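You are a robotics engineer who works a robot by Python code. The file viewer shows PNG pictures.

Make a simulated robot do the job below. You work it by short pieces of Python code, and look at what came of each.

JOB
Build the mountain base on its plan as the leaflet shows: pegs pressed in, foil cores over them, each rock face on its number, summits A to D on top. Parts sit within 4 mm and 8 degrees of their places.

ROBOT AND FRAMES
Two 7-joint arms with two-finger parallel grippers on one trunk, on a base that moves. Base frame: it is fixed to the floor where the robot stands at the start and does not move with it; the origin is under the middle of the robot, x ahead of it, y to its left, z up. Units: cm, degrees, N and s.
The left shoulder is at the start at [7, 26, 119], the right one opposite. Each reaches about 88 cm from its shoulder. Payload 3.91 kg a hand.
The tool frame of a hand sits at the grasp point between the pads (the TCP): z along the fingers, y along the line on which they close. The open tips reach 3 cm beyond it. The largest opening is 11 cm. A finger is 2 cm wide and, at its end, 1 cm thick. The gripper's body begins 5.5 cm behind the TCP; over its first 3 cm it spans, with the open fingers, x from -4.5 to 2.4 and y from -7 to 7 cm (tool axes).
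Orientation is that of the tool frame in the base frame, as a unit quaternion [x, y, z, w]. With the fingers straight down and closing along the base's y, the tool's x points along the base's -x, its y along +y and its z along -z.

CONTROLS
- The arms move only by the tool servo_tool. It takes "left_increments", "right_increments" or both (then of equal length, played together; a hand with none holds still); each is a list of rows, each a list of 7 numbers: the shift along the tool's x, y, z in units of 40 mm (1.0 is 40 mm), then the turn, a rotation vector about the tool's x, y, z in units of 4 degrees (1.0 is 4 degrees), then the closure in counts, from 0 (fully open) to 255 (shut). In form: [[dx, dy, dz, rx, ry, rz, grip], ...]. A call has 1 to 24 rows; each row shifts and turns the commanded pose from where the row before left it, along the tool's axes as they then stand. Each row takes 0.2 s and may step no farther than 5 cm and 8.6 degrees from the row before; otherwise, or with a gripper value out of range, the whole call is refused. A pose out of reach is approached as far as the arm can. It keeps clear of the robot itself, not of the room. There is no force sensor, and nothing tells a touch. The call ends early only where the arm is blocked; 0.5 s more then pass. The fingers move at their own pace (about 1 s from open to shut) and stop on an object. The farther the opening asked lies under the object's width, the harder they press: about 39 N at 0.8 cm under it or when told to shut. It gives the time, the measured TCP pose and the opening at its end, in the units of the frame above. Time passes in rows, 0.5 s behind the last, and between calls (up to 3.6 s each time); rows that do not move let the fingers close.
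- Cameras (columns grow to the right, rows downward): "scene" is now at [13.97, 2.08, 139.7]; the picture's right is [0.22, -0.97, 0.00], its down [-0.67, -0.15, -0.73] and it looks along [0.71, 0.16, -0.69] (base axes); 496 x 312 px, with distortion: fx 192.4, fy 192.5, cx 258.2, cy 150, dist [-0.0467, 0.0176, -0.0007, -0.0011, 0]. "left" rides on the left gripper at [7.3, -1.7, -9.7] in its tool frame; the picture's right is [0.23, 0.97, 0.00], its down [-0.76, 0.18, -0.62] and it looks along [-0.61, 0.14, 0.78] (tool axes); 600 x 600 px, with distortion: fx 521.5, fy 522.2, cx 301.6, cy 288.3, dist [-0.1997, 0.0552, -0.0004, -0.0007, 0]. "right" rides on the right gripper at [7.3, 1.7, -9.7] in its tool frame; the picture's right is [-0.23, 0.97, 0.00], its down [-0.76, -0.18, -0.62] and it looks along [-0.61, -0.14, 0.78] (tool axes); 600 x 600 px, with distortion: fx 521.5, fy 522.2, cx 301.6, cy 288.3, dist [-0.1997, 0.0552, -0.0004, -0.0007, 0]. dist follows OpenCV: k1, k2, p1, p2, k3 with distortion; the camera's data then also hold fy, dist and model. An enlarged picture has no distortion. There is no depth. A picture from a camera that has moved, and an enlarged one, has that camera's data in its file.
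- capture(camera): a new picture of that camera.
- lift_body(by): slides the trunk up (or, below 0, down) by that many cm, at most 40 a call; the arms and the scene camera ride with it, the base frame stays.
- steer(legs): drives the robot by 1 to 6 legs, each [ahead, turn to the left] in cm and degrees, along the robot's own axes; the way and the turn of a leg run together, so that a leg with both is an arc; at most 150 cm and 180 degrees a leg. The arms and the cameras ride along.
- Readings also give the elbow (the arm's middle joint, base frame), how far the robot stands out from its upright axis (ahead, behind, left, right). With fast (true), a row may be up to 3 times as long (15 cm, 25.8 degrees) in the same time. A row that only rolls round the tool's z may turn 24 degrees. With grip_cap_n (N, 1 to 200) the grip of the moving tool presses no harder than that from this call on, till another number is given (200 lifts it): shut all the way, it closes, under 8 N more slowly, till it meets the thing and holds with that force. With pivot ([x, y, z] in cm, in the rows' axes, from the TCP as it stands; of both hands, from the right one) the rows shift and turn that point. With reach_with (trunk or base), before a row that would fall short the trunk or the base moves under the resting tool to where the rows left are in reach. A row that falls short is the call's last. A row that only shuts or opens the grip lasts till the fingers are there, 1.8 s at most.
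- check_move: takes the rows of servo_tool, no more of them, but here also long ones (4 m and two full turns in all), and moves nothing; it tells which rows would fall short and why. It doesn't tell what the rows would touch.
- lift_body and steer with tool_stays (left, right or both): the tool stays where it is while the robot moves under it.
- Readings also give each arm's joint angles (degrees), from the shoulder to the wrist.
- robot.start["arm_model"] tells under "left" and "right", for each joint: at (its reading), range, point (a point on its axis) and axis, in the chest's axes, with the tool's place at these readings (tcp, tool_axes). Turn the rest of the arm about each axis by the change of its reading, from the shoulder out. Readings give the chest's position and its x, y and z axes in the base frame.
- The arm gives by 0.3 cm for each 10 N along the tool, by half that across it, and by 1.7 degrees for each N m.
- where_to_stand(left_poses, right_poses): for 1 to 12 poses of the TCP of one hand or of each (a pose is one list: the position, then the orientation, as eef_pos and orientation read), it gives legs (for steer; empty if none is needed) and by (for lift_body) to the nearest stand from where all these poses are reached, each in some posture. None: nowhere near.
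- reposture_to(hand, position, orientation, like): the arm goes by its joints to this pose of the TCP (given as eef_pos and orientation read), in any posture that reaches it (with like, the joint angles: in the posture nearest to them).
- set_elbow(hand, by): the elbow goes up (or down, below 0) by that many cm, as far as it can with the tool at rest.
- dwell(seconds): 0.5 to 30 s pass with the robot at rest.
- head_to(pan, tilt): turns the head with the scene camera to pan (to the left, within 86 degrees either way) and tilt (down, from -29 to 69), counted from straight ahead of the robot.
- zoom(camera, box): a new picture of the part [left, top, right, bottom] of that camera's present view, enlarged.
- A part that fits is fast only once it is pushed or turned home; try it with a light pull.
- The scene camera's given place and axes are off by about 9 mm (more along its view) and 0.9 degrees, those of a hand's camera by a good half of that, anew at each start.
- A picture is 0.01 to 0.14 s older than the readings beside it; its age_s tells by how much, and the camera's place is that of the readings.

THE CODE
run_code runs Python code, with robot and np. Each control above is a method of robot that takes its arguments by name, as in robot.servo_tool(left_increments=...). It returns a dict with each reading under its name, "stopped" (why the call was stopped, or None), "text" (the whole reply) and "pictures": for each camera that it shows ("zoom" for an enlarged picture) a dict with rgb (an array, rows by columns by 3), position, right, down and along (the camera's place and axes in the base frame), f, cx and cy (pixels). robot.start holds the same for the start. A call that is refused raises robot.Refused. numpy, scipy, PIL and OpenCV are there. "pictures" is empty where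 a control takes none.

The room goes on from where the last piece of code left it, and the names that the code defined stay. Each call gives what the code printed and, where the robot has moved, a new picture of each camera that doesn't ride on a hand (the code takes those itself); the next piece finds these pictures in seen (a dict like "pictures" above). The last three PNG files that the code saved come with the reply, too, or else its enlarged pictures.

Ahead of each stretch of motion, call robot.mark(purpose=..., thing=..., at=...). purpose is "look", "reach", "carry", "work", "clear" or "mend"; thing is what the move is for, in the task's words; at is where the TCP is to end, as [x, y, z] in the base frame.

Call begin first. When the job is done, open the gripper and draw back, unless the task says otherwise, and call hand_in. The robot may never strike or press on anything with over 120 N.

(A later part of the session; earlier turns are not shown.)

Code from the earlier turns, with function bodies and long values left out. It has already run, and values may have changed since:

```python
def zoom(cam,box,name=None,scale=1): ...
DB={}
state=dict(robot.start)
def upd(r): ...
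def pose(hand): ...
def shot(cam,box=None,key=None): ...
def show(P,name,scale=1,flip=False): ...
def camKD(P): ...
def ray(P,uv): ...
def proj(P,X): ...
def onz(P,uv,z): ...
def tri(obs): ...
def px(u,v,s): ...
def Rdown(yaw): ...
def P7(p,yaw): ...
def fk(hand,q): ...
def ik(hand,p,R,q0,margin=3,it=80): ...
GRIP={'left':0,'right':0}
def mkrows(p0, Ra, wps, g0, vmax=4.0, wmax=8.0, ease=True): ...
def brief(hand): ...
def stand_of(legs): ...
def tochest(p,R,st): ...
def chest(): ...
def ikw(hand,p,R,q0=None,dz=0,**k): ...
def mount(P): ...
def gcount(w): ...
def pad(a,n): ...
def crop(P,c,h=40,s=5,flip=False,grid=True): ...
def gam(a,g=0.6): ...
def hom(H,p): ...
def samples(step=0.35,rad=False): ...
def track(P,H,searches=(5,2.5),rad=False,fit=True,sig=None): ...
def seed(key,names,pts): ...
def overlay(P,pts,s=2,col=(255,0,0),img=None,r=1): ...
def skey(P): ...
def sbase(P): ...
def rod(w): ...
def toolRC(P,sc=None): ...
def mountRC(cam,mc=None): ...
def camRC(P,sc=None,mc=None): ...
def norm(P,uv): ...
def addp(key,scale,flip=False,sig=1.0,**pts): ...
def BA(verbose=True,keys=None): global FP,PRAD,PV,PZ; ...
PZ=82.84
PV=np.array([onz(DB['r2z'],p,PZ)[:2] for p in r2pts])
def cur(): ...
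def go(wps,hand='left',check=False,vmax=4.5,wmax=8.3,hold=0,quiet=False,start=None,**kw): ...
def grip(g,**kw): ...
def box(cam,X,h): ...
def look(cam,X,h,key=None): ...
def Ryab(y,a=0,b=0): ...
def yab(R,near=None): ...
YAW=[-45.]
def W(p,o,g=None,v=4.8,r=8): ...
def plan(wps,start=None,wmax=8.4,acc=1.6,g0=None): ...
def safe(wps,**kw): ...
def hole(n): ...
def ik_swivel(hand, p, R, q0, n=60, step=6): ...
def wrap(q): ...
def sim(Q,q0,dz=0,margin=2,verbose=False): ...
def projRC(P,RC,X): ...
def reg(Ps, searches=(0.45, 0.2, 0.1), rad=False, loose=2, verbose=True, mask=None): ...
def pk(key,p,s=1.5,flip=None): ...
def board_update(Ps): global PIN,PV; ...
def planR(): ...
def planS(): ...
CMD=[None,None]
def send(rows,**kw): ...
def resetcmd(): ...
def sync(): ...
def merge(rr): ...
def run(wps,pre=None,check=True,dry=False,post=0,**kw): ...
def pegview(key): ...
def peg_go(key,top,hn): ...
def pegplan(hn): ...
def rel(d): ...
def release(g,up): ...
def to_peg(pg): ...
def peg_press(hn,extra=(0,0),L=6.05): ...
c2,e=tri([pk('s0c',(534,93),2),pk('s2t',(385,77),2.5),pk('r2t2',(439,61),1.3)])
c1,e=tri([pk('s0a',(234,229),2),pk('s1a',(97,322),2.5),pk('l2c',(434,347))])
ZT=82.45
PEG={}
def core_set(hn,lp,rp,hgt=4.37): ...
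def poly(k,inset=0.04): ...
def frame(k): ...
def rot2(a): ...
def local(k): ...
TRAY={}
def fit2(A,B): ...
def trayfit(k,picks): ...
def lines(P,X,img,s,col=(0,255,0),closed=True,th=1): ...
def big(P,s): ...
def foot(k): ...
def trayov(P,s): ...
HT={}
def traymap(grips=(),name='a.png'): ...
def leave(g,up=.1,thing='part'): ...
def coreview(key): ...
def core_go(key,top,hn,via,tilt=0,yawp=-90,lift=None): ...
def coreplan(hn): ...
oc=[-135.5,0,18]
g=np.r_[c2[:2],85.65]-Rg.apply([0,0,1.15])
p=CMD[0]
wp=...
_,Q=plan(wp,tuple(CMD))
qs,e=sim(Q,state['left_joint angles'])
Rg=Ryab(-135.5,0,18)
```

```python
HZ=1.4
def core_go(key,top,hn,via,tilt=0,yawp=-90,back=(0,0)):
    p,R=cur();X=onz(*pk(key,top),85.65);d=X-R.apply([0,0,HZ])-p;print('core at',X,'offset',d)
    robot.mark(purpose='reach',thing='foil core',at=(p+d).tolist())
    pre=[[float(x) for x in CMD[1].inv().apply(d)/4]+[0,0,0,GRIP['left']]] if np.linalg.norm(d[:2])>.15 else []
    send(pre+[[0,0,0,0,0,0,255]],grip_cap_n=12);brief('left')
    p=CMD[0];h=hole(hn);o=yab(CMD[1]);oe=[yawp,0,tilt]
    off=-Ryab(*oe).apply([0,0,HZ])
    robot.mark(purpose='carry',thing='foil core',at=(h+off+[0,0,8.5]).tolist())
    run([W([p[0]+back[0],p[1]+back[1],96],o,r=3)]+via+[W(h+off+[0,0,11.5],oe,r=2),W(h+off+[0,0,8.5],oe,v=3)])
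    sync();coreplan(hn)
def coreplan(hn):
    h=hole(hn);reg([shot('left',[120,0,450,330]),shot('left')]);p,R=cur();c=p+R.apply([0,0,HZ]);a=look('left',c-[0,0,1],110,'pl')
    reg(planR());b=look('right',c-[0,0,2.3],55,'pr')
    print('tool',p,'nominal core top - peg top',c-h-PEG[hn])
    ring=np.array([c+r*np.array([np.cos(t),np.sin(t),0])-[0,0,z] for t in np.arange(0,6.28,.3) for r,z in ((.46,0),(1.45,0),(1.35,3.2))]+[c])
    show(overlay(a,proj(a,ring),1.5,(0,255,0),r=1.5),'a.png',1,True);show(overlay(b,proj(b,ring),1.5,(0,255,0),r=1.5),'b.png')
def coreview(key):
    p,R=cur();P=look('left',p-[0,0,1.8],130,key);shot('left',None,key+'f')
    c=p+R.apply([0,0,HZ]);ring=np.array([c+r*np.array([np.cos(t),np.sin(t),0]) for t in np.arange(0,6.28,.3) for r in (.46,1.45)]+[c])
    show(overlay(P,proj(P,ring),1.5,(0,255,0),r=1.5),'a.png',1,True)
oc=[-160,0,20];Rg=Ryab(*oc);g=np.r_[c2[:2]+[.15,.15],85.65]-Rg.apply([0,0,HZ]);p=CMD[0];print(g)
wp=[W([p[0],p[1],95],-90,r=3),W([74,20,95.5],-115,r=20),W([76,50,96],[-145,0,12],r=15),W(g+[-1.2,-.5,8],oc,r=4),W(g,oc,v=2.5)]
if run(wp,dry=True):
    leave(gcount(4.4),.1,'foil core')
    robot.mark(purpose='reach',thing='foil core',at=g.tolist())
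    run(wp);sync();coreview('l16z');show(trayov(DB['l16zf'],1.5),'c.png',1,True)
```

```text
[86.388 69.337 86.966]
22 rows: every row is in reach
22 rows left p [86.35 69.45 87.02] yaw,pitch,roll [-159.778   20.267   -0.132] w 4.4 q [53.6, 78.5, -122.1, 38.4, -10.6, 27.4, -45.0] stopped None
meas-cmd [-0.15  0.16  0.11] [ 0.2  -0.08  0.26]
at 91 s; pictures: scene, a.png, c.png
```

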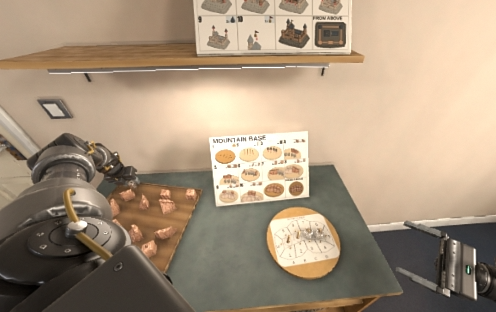

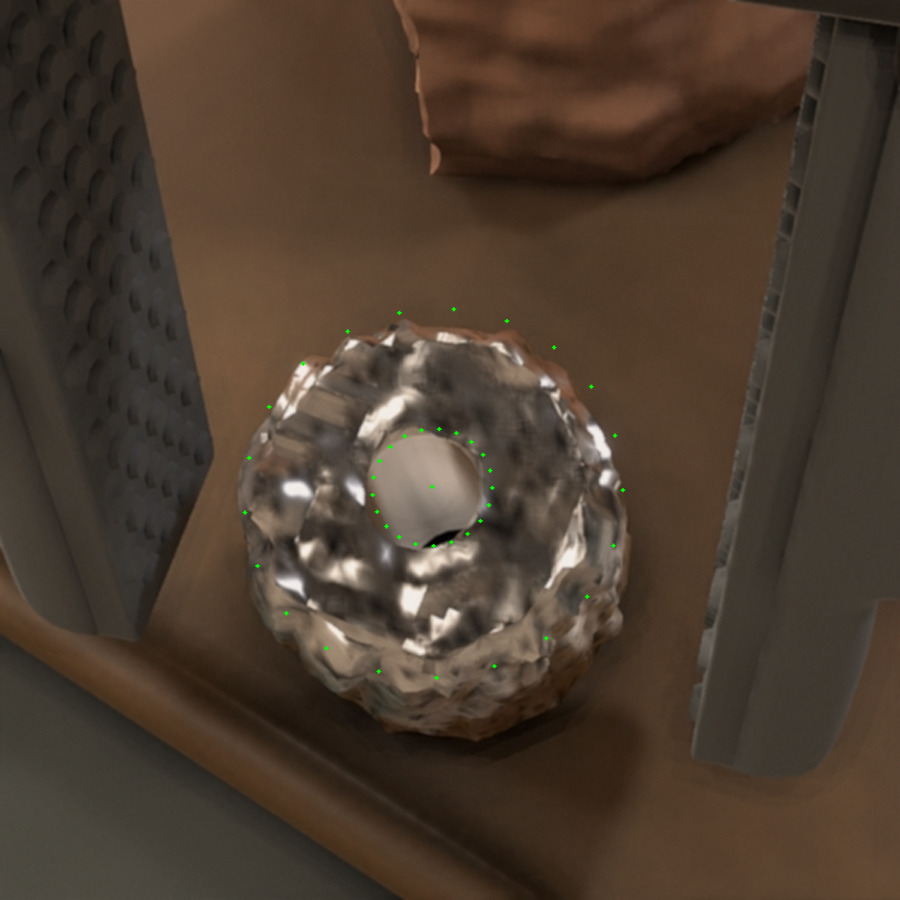

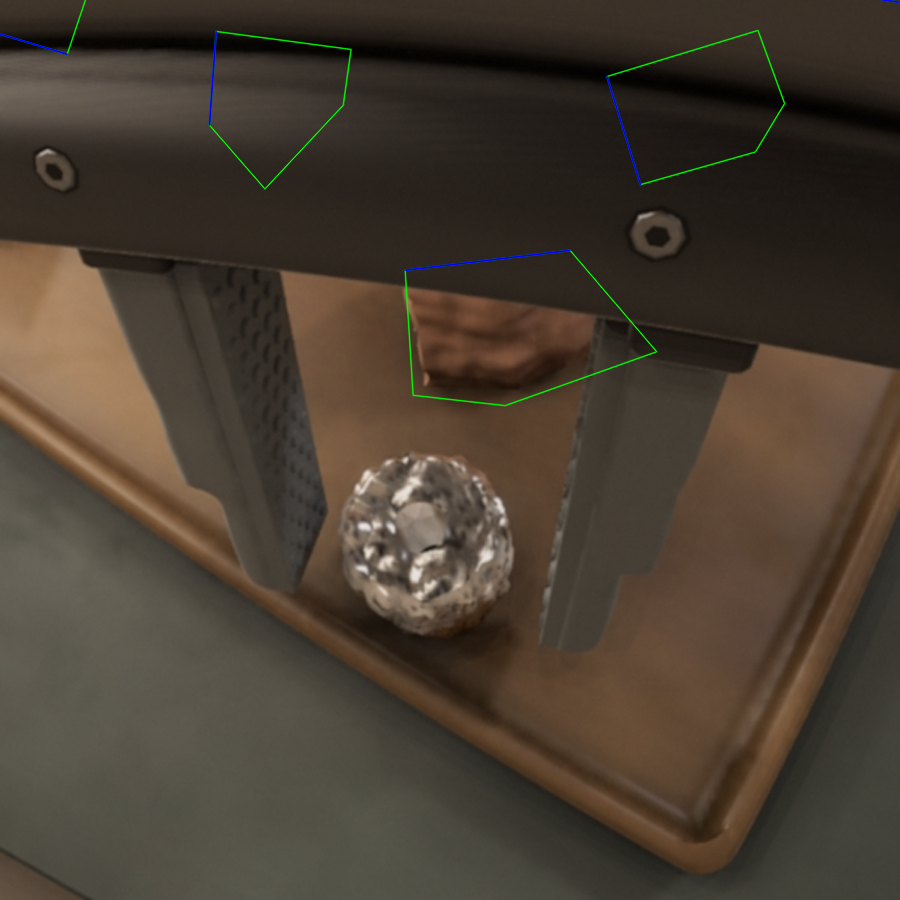

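```python
core_go('l16z',(427,491),'B',[W([76,50,96.5],[-140,0,20],r=15),W([74,20,96.5],[-112,0,20],r=20)],tilt=20,back=(-1.2,-.5))
```

```text
core at [86.718 69.63  85.65 ] offset [ 0.032 -0.036 -0.108]
left p [86.33 69.5  86.92] yaw,pitch,roll [-159.664   20.153   -0.132] w 3.13 q [53.4, 78.5, -122.1, 38.3, -10.6, 27.3, -44.9] stopped None
20 rows left p [71.88 -8.86 93.39] yaw,pitch,roll [-90.1   20.11  -0.1 ] w 3.12 q [93.4, -0.3, -127.3, 78.8, -73.6, 16.0, 104.3] stopped None
meas-cmd [-0.07 -0.02 -0.23] [ 0.1   0.13 -0.03]
reg left n 382 / 389 rms 0.42 [-0.04 -0.11 -0.04] [-0.04  0.03  0.04]
reg right n 365 / 374 rms 0.27 [-0.06  0.09 -0.03] [-0.01 -0.03  0.02]
tool [71.85  -8.919 93.444] nominal core top - peg top [-0.115 -0.004  3.843]
at 97 s; pictures: scene, a.png, b.png
```

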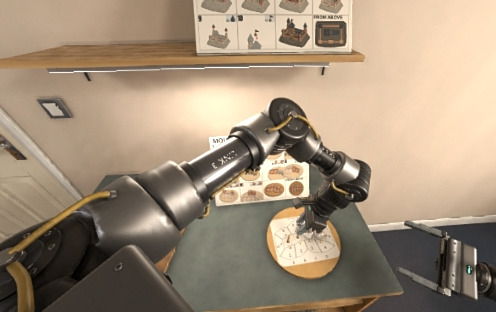

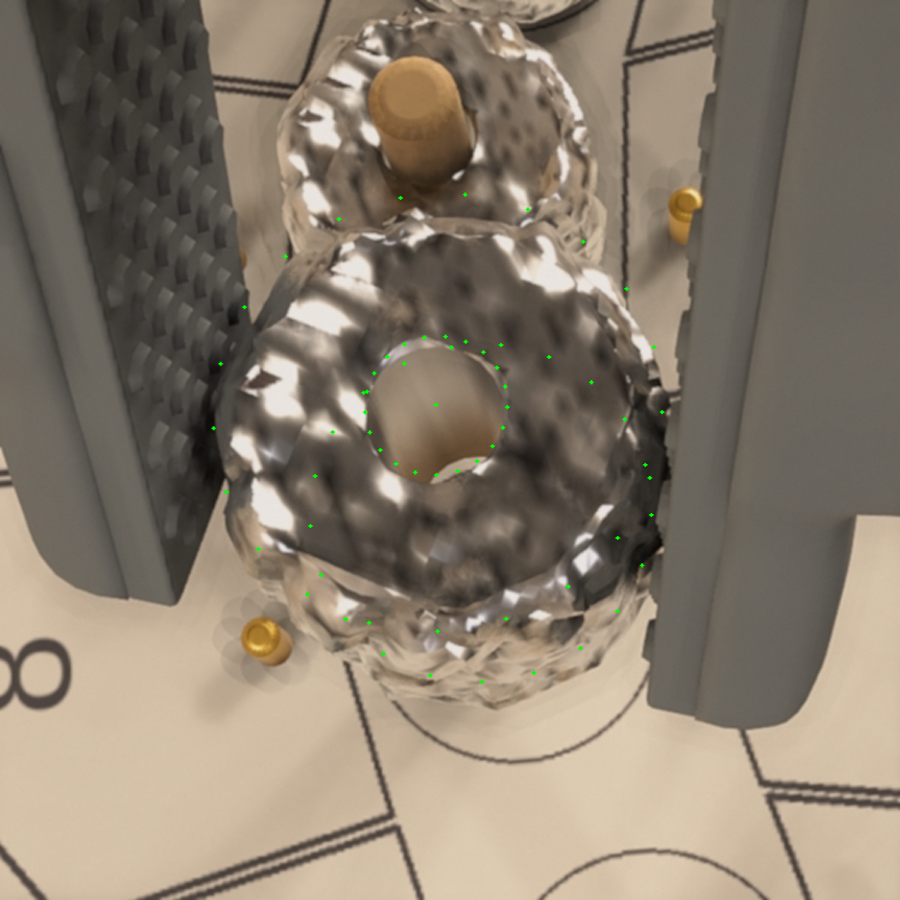

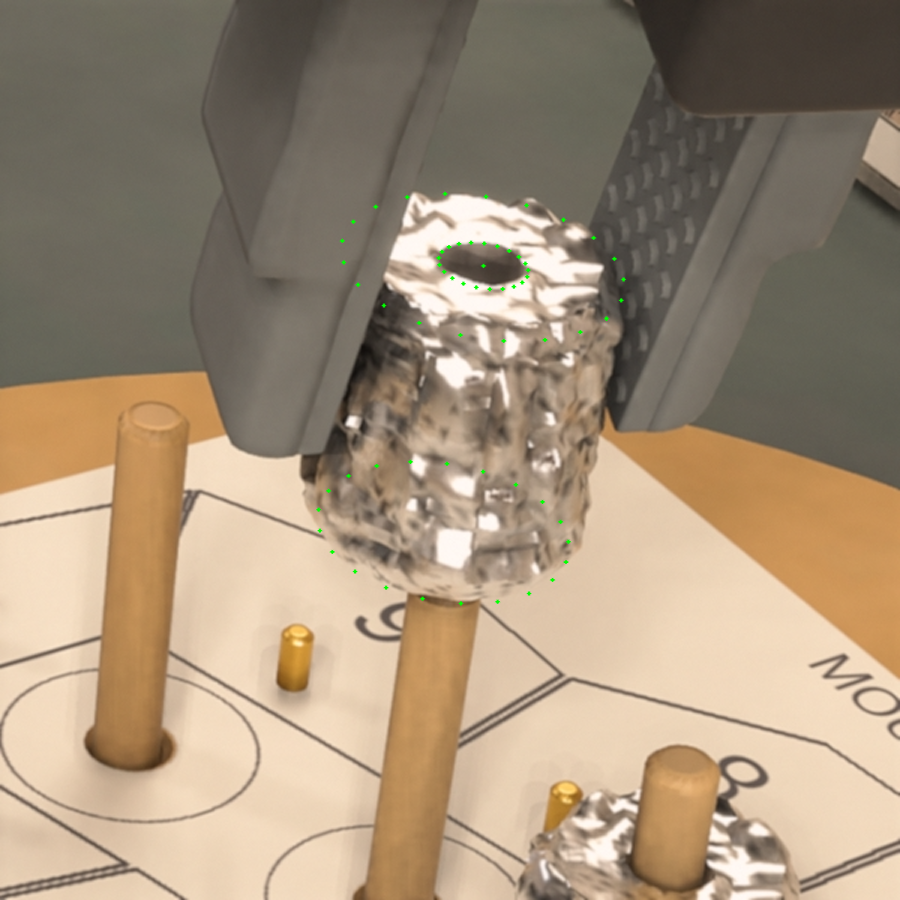

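```python
e=core_set('B',(437,414),(483,264))
assert abs(e)<.15
HZ=1.15
leave(gcount(4.4),.1,'foil core');p=CMD[0]
g=np.r_[c1[:2],86.8]
robot.mark(purpose='reach',thing='foil core',at=g.tolist())
run([W([p[0],p[1],95.5],[-90,0,20],r=3),W([74,20,96.5],[-88,0,5],r=20),W([66,52,96],-84,r=15),W(g+[0,0,8],-82,r=4),W(g,-82,v=2.5)]);sync()
coreview('l17z');show(trayov(DB['l17zf'],1.5),'c.png',1,True)
```

```text
corr [ 0.116 -0.046 -3.827] [0.02 0.02] in tool [ 0.042 -0.001  1.432]
5 rows left p [72.   -9.03 88.32] yaw,pitch,roll [-90.115  20.03   -0.185] w 3.12 q [87.3, -2.0, -129.8, 71.6, -71.0, 13.9, 101.4] stopped None
reg left n 308 / 308 rms 0.47 [-0.06 -0.13 -0.05] [-0.02  0.05  0.03]
went down -5.109765451679095 of -5.10087878414997
reg right n 292 / 300 rms 0.38 [-0.06  0.04 -0.07] [-0.03 -0.06  0.02]
23 rows left p [53.55 74.39 86.97] yaw,pitch,roll [-81.973   0.237   0.098] w 4.41 q [98.1, 119.0, -137.6, 61.9, -51.5, 14.0, -14.7] stopped None
meas-cmd [ 0.16 -0.06  0.04] [0.18 0.01 0.02]
at 105 s; pictures: scene, b.png, a.png, c.png
```

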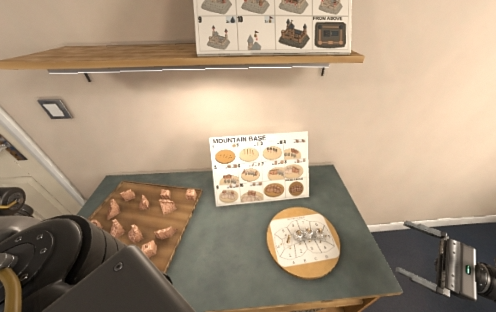

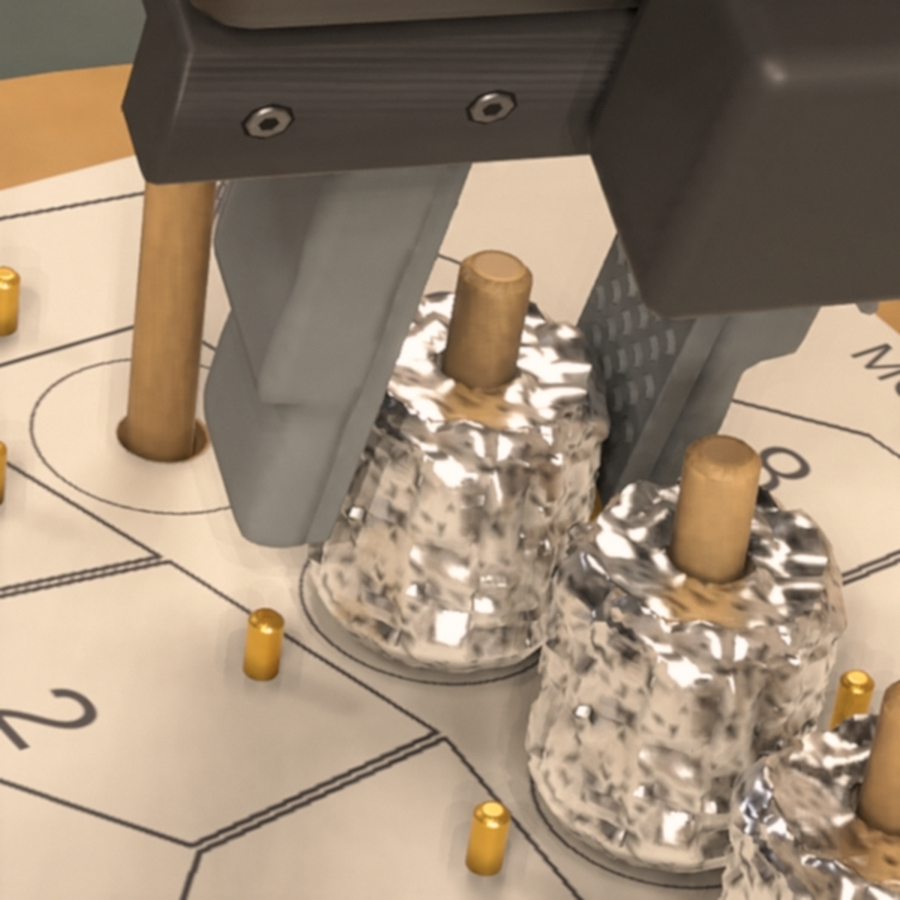

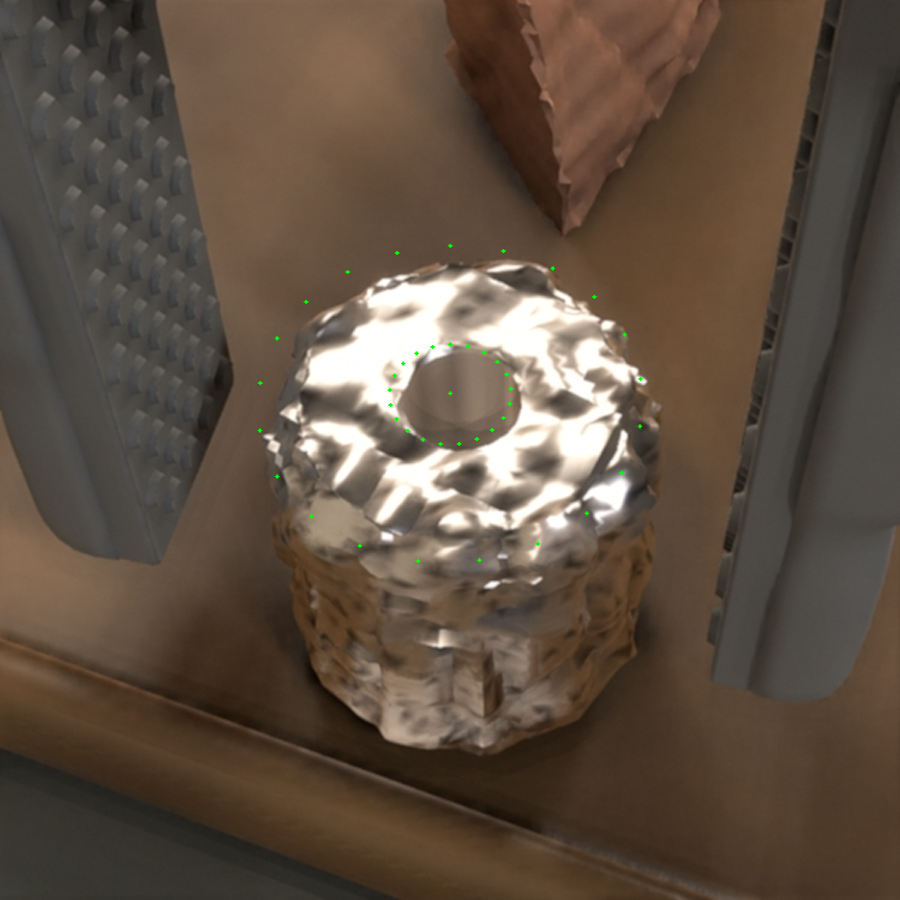

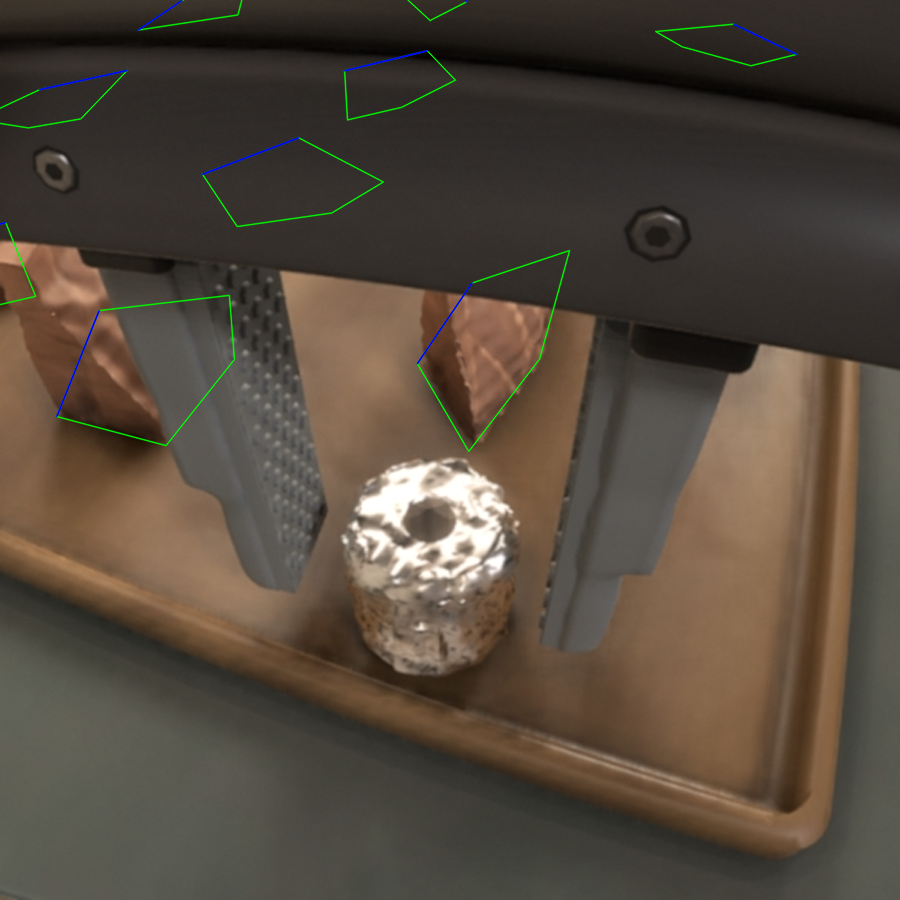

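```python
for i,(x,y) in enumerate([(0,0),(90,0),(180,0)]): shot('right',[x,0,x+100,100],'r17_%d'%i)
shot('scene',[88,182,171,234],'s17a');shot('scene',[125,182,208,234],'s17b');shot('scene',[105,215,188,267],'s17c')
shot('left',[450,270,600,420],'l17r6')
core_go('l17z',(460,399),'A',[W([66,52,96],-84,r=15),W([74,20,96],-86,r=20)])
```

```text
core at [53.49  74.406 85.65 ] offset [-0.08  -0.004 -0.044]
left p [53.64 74.35 86.86] yaw,pitch,roll [-81.973   0.323   0.023] w 3.06 q [98.1, 119.1, -137.6, 62.1, -51.4, 13.8, -14.6] stopped None
21 rows left p [69.82 -5.01 93.44] yaw,pitch,roll [-90.     -0.081  -0.081] w 3.06 q [88.0, 23.1, -110.8, 105.2, -69.5, -7.2, 108.7] stopped None
meas-cmd [ 0.02 -0.06 -0.01] [-0.09  0.1  -0.01]
reg left n 368 / 374 rms 0.46 [ 0.   -0.1  -0.06] [-0.04  0.03 -0.01]
reg right n 338 / 349 rms 0.31 [-0.03  0.05  0.01] [-0.04 -0.03 -0.02]
tool [69.794 -4.959 93.439] nominal core top - peg top [ 0.042 -0.067  3.991]
at 111 s; pictures: scene, a.png, b.png
```

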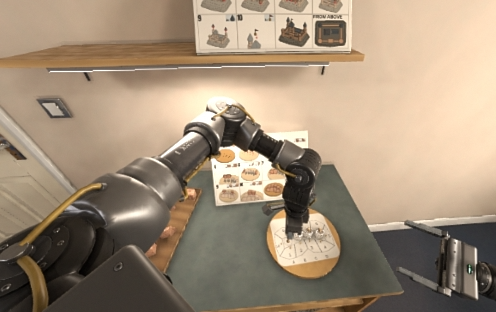

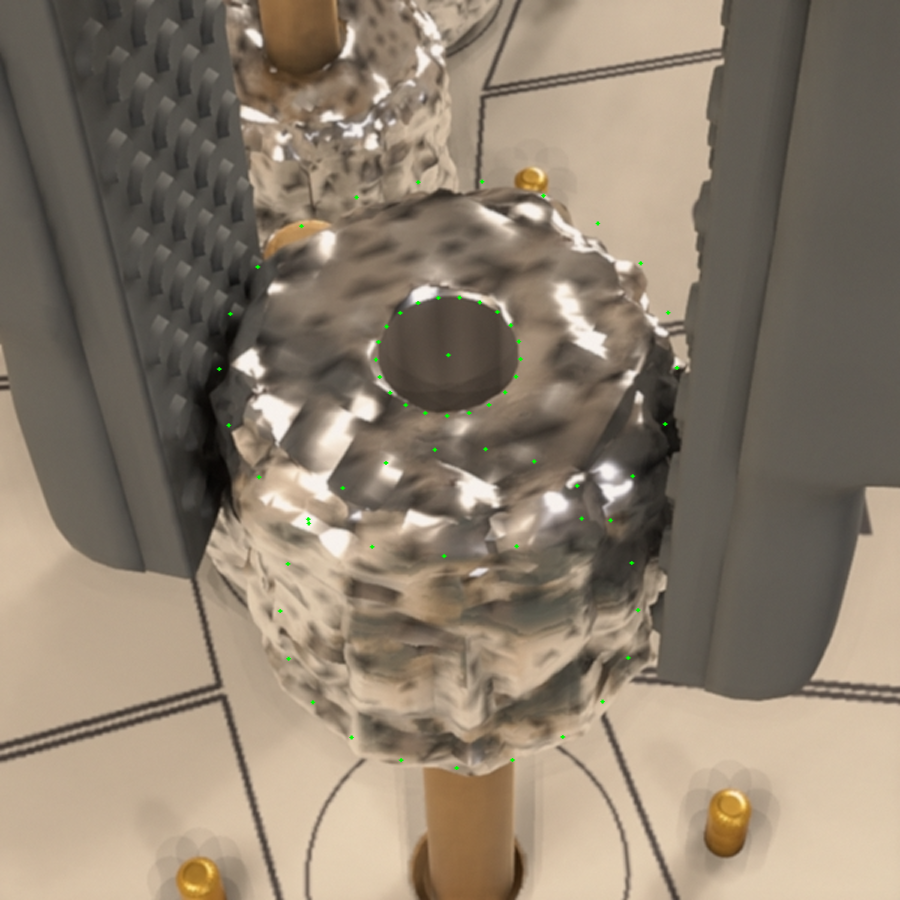

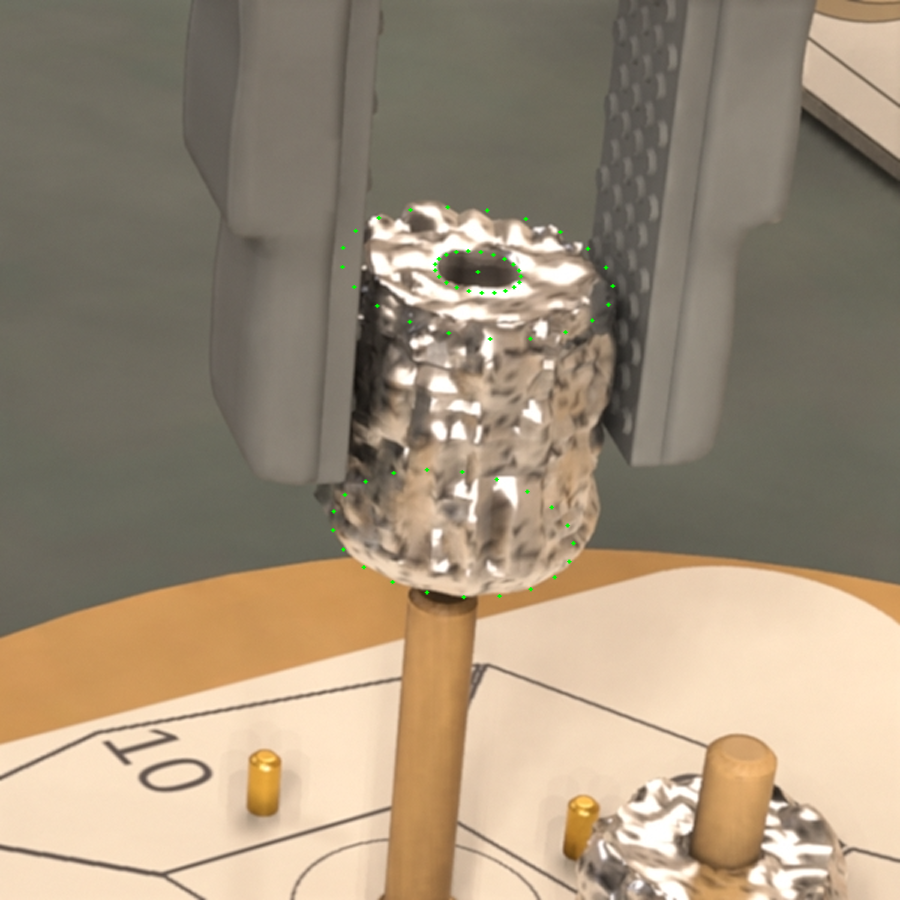

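```python
e=core_set('A',(449,353),(477,268))
show(np.hstack([DB['r17_%d'%i]['rgb'][:450] for i in range(3)]),'c.png')
```

```text
corr [-0.034  0.059 -4.027] [0.003 0.003] in tool [ 0.009 -0.008  1.114]
6 rows left p [69.95 -4.83 88.09] yaw,pitch,roll [-90.     -0.081   0.081] w 3.1 q [82.1, 21.8, -113.5, 99.0, -64.9, -11.2, 103.8] stopped None
reg left n 223 / 228 rms 0.42 [-0.06  0.01 -0.02] [-0.07  0.02  0.04]
went down -5.315351587566795 of -5.312787168773497
reg right n 267 / 279 rms 0.41 [-0.03  0.04 -0.  ] [-0.05 -0.05 -0.02]
at 113 s; pictures: scene, a.png, b.png, c.png
```

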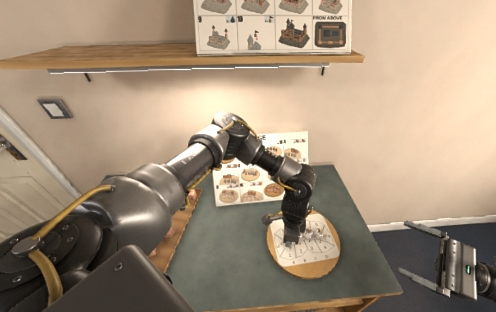

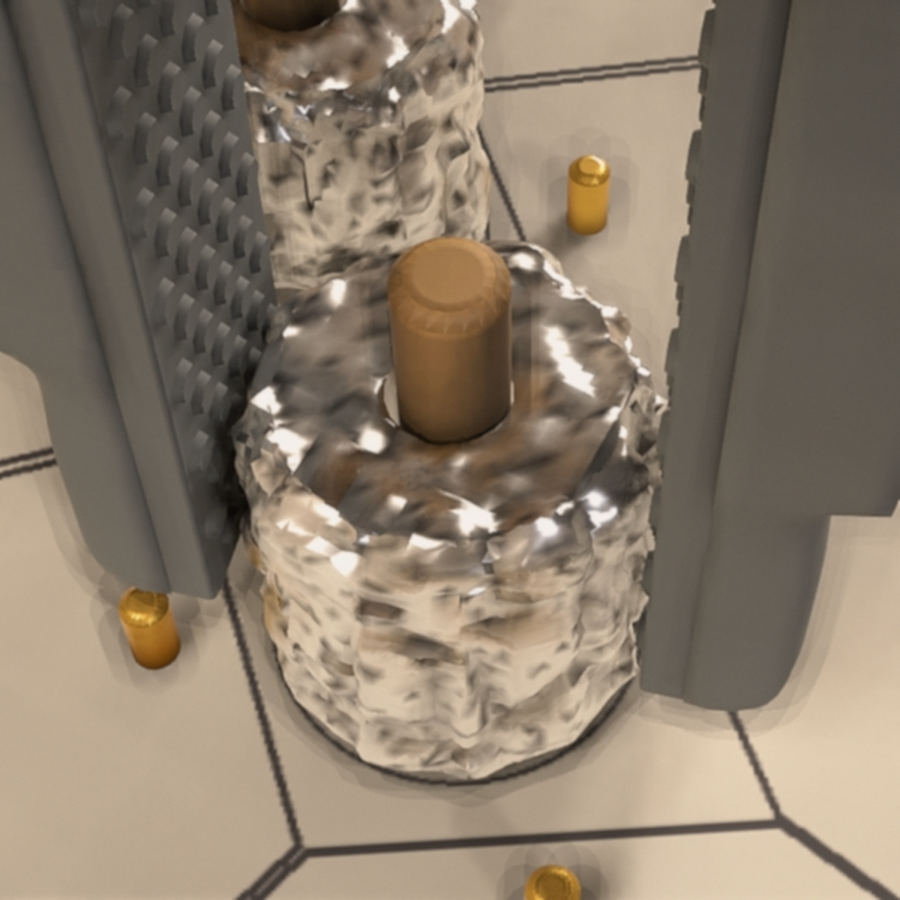

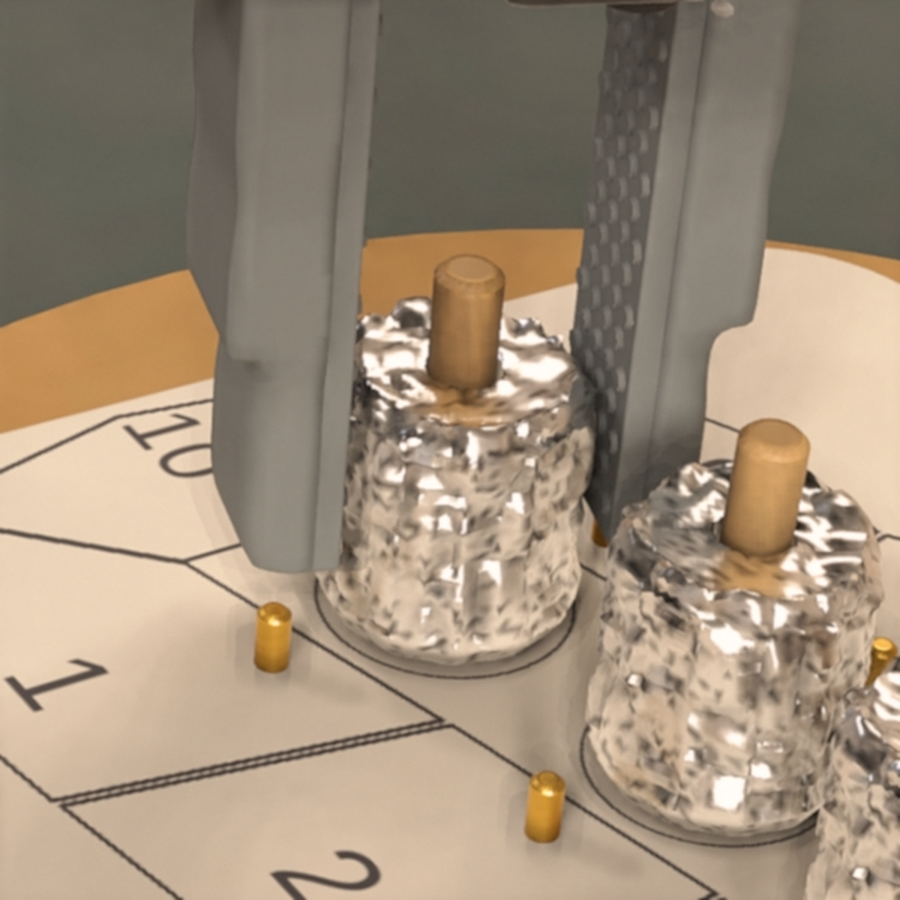

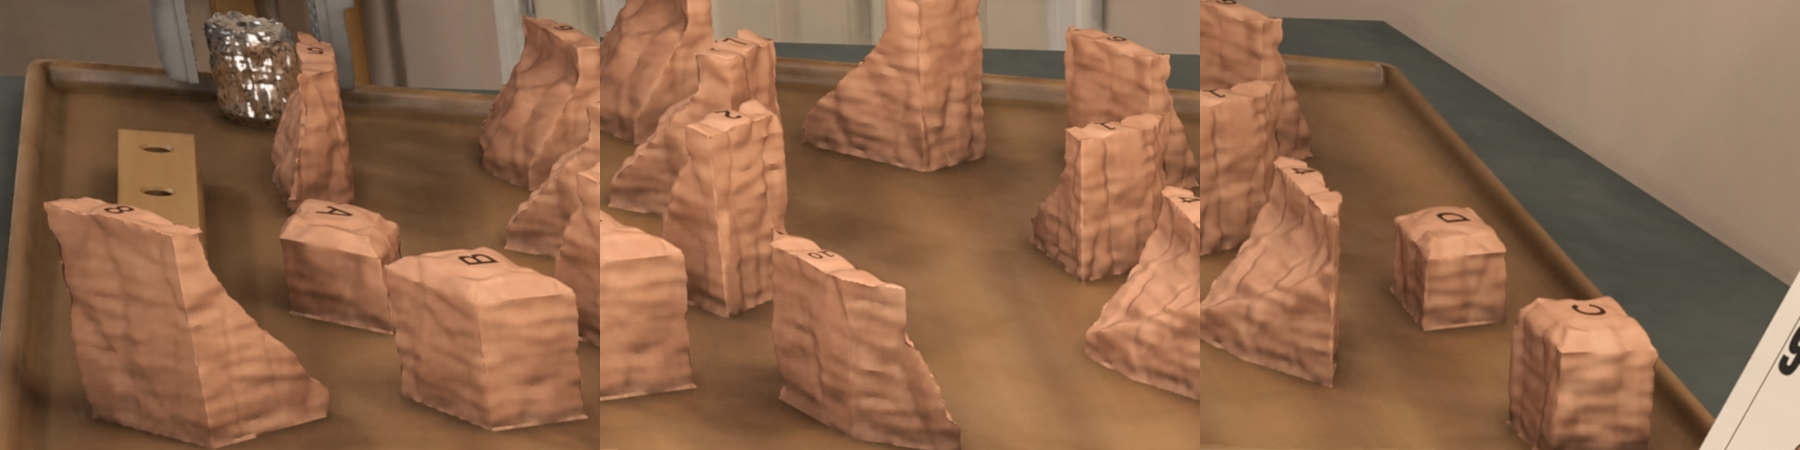

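```python
def intool(P,uv,axis,val):
    C,d=ray(P,uv);R,p=toolRC(P);C=R.T@(C-p);d=R.T@d;return C+d*(val-C[axis])/d[axis]
for x in (.97,.5):
    print(x,[(lambda X:(round(-X[1]-1.74,2),round(3.03-X[2],2)))(intool(DB['l2fa'],p,0,x)) for p in [(405,146),(332,126),(255,112),(200,123),(170,155),(135,240),(105,350),(93,425),(0,422)]])
HN={1:'A',2:'B',3:'C',4:'D',5:'D',6:'D',7:'C',8:'B',9:'A',10:'A'}
for k in (6,7,8,9,10,5,1,2,3,4):
    o,th=frame(k);print(k,'peg local',(rot2(-th)@(hole(HN[k])[:2]+PEG[HN[k]][:2]-o)).round(2),'h',round(HT[k],2),'tray th',round(TRAY[k][1]),'plan th',round(th))
# rock 6 crest
for nm,obs in dict(a_top=[pk('l2r6',(148,277)),pk('r17_0',(530,17),1)],d_top=[pk('l2r6',(176,350)),pk('s3a',(265,568),2.5)],).items():
    X,e=tri(obs);o,th=TRAY[6];print(nm,rot2(-th)@(X[:2]-o),X[2]-ZT,e)
show(trayov(DB['l17r6'],1.5),'a.png',1,True);show(trayov(DB['s17a'],2.5),'b.png')
```

```text
0.97 [(np.float64(0.09), np.float64(0.02)), (np.float64(0.43), np.float64(-0.03)), (np.float64(0.77), np.float64(-0.01)), (np.float64(1.0), np.float64(0.21)), (np.float64(1.09), np.float64(0.56)), (np.float64(1.13), np.float64(1.36)), (np.float64(1.13), np.float64(2.26)), (np.float64(1.1), np.float64(2.81)), (np.float64(1.43), np.float64(2.91))]
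0.5 [(np.float64(0.07), np.float64(-0.93)), (np.float64(0.43), np.float64(-0.98)), (np.float64(0.8), np.float64(-0.95)), (np.float64(1.04), np.float64(-0.72)), (np.float64(1.14), np.float64(-0.34)), (np.float64(1.19), np.float64(0.51)), (np.float64(1.18), np.float64(1.48)), (np.float64(1.15), np.float64(2.07)), (np.float64(1.51), np.float64(2.18))]
6 peg local [ 0.51 -1.76] h 5.04 tray th 112 plan th -92
7 peg local [ 0.12 -1.86] h 5.78 tray th 58 plan th -79
8 peg local [-0.46 -1.77] h 6.01 tray th -36 plan th -59
9 peg local [-0.54 -1.82] h 5.06 tray th -52 plan th -58
10 peg local [ 0.49 -1.97] h 4.61 tray th -60 plan th 17
5 peg local [-0.71 -2.12] h 4.61 tray th 87 plan th -163
1 peg local [-0.45 -1.74] h 4.79 tray th 38 plan th -237
2 peg local [-0.45 -1.8 ] h 5.76 tray th 51 plan th -239
3 peg local [ 0.24 -1.8 ] h 6.0 tray th 40 plan th -259
4 peg local [ 0.73 -1.72] h 4.85 tray th 94 plan th 87
a_top [2.058 0.751] 5.076746479791723 [0.217 0.217]
d_top [2.339 1.229] 4.8795805940987265 [0.005 0.005]
at 113 s; pictures: a.png, b.png
```

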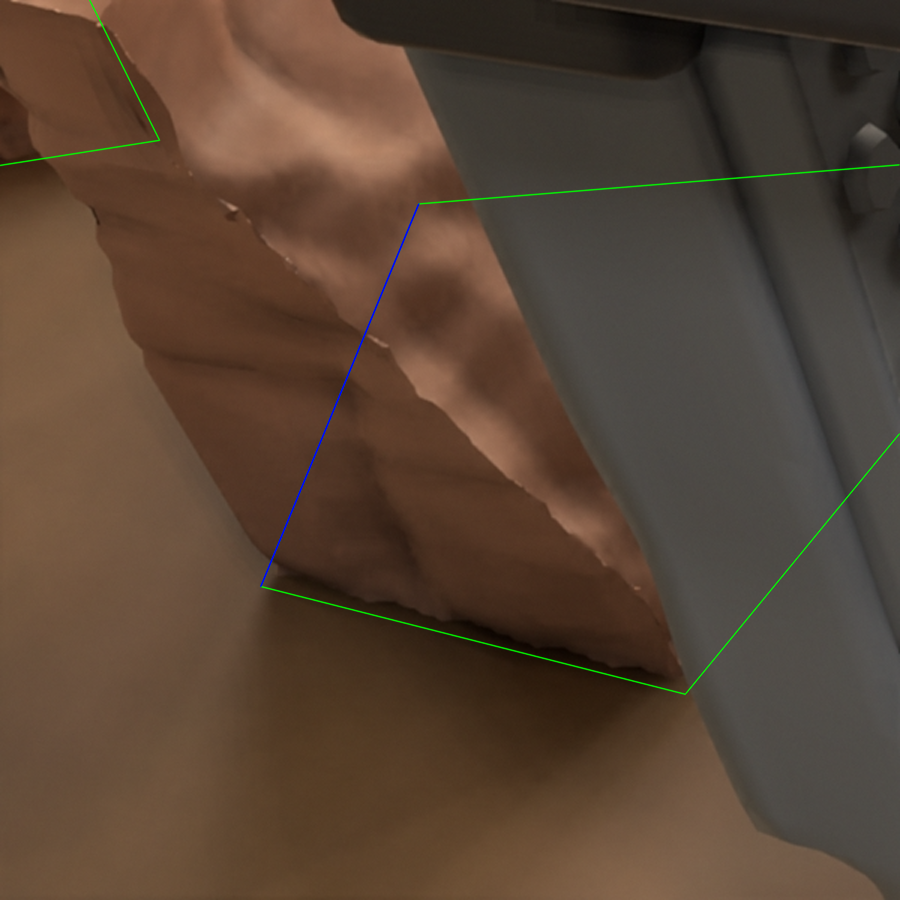

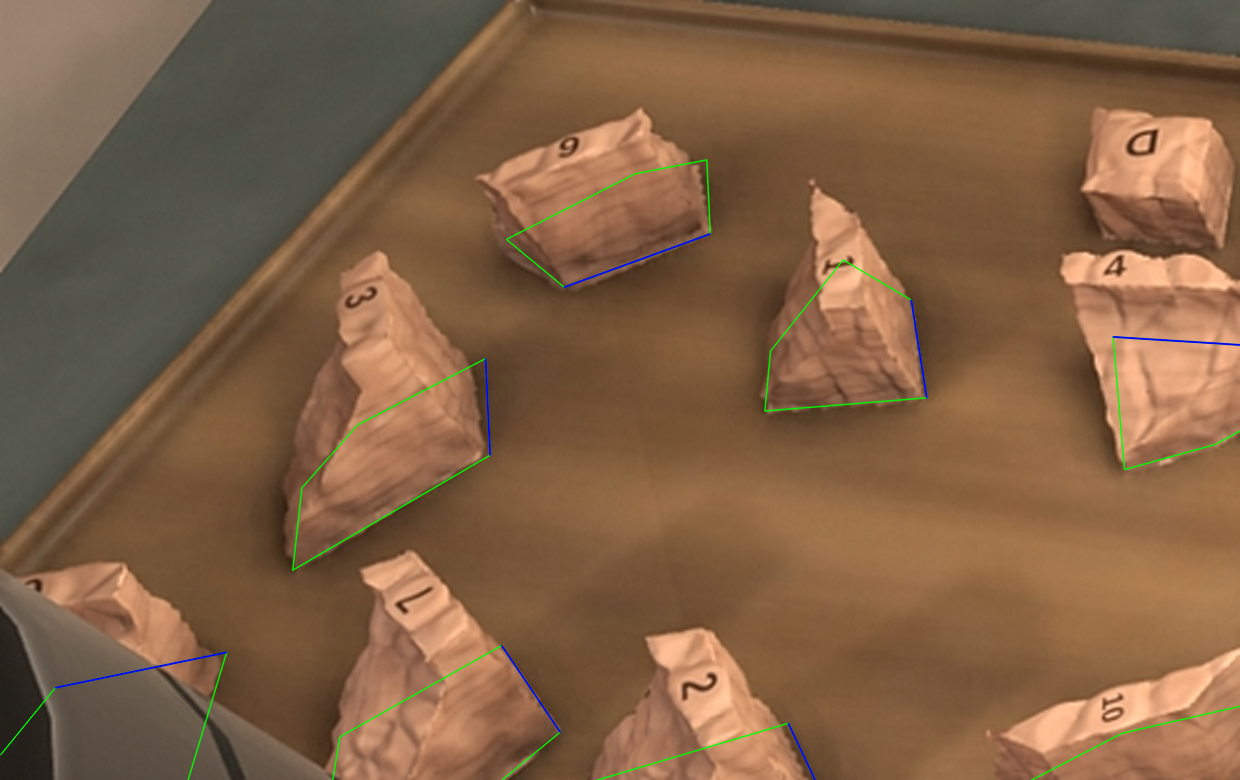

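```python
GX={6:-.5,7:0,8:0,9:.5,10:-.3,5:.3,1:.5,2:0,3:0,4:-.5}
GZ={6:3.8,7:4.55,8:4.75,9:3.8,10:3.55,5:3.55,1:3.65,2:4.55,3:4.75,4:3.65}
def gpose(k,o,th,z0,gy=.64): return np.r_[rot2(th)@[GX[k],gy]+o,z0+GZ[k]+3.03]
def rock_reach(k,yaw,via,w=2.7,up=95.5):
    g=gpose(k,*TRAY[k],ZT);p=CMD[0];y0=YAW[0]
    assert abs((yaw-TRAY[k][1]+90)%180-90)<1
    pts=[np.r_[p[:2],up]]+[np.array(v,float) for v in via]+[np.r_[g[:2],up]]
    s=np.r_[0,np.cumsum([np.linalg.norm(a-b) for a,b in zip(pts[1:],pts[:-1])])];s/=s[-1]
    wp=[W(pts[0],y0,r=2)]+[W(q,y0+(yaw-y0)*t,g=gcount(w),r=18) for q,t in zip(pts[1:-1],s[1:-1])]+[W(pts[-1],yaw,g=gcount(w),r=2.5),W(g,yaw,v=2.2)]
    return wp,g
def rockview(k,key):
    shot('left',None,key+'f');o,th=TRAY[k]
    P=look('left',np.r_[rot2(th)@[0,1.8]+o,ZT+1.8],150,key);show(trayov(P,2),'a.png',1,True)
yaw=TRAY[6][1]-180
wp,g=rock_reach(6,yaw,[(74,20,96),(69,48,96)])
if run(wp,dry=True):
    leave(gcount(4.4),.1,'foil core');wp,g=rock_reach(6,yaw,[(74,20,96),(69,48,96)])
    robot.mark(purpose='reach',thing='rock face 6',at=g.tolist())
    run(wp);sync();rockview(6,'g6')
    b=look('right',np.r_[PV.mean(0),PZ+1],100,'r18z');reg(b);show(b,'b.png',1.5)
```

```text
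21 rows: every row is in reach
21 rows left p [64.74 70.35 89.25] yaw,pitch,roll [-67.412  -0.032  -0.254] w 2.76 q [88.9, 106.3, -130.5, 64.8, -51.7, 16.7, 14.6] stopped None
meas-cmd [-0.18  0.03  0.01] [-0.19  0.24  0.22]
reg right n 229 / 246 rms 0.45 [-0.01 -0.19 -0.12] [ 0.06 -0.05  0.14]
at 120 s; pictures: scene, a.png, b.png
```

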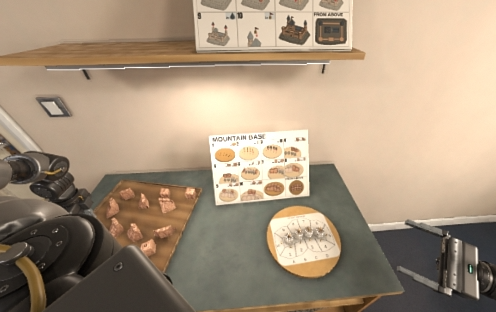

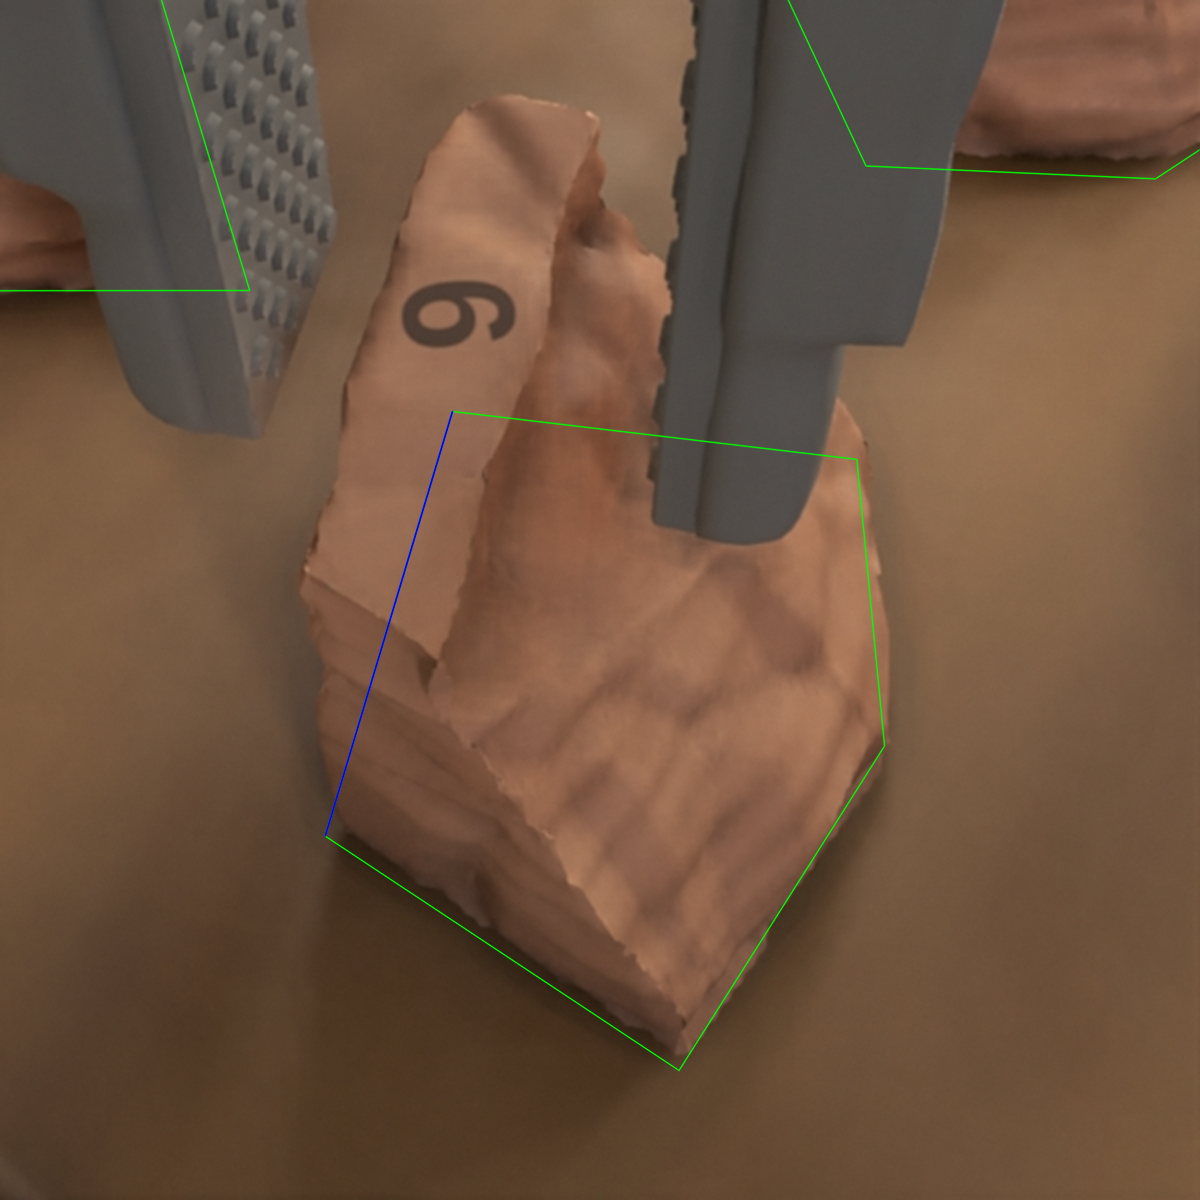

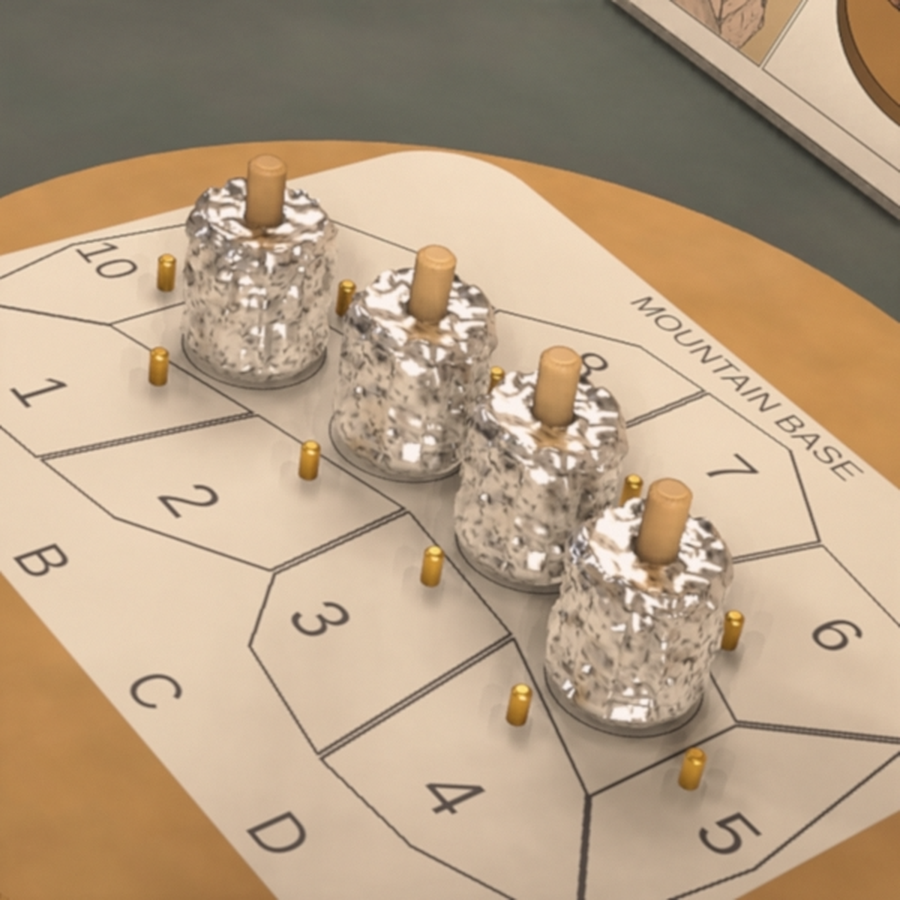

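```python
trayfit(6,[('a',pk('g6',(332,836),2)),('d',pk('g6',(683,1064),2)),('m',pk('g6',(886,770),2))])
p,R=cur();o,th=TRAY[6]
for nm,uv,h_ in [('label',(459,314),5.04),('a top',(305,572),5.0),('d top',(437,655),5.0),('b top',(470,108),5.0),('c top',(598,115),5.0)]:
    X=onz(*pk('g6',uv,2),ZT+h_);print(nm,'local',(rot2(-th)@(X[:2]-o)).round(2),'tool',R.inv().apply(X-p).round(2))
for nm,obs in dict(label=[pk('g6',(459,314),2),pk('l2r6',(332,162))],dtop=[pk('g6',(437,655),2),pk('l2r6',(176,350))],atop=[pk('g6',(303,572),2),pk('l2r6',(148,277))],d=[pk('g6',(683,1060),2),pk('l2r6',(410,760))]).items():
    X,e=tri(obs);print(nm,(rot2(-th)@(X[:2]-o)).round(2),round(X[2]-ZT,2),e)
print(gpose(6,o,th,ZT)-p,th-180-yab(R)[0])
```

```text
6 [65.221 70.934] 110.8 [0.03 0.12 0.11]
label local [-0.09  0.64] tool [0.32 0.07 1.8 ]
a top local [2.   0.23] tool [2.39 0.55 1.83]
d top local [2.31 1.2 ] tool [ 2.73 -0.41  1.83]
b top local [-1.9  0.2] tool [-1.51  0.46  1.84]
c top local [-2.09  1.15] tool [-1.67 -0.5   1.84]
label [-0.04  0.66] 5.11 [0.007 0.007]
dtop [2.3  1.19] 4.89 [0.031 0.031]
atop [1.93 0.18] 4.84 [0.006 0.006]
d [3.01 3.22] 0.1 [0.024 0.024]
[ 0.081 -0.072 -0.006] -1.8369509361413492
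at 120 s; pictures: none, as the robot has not moved
```

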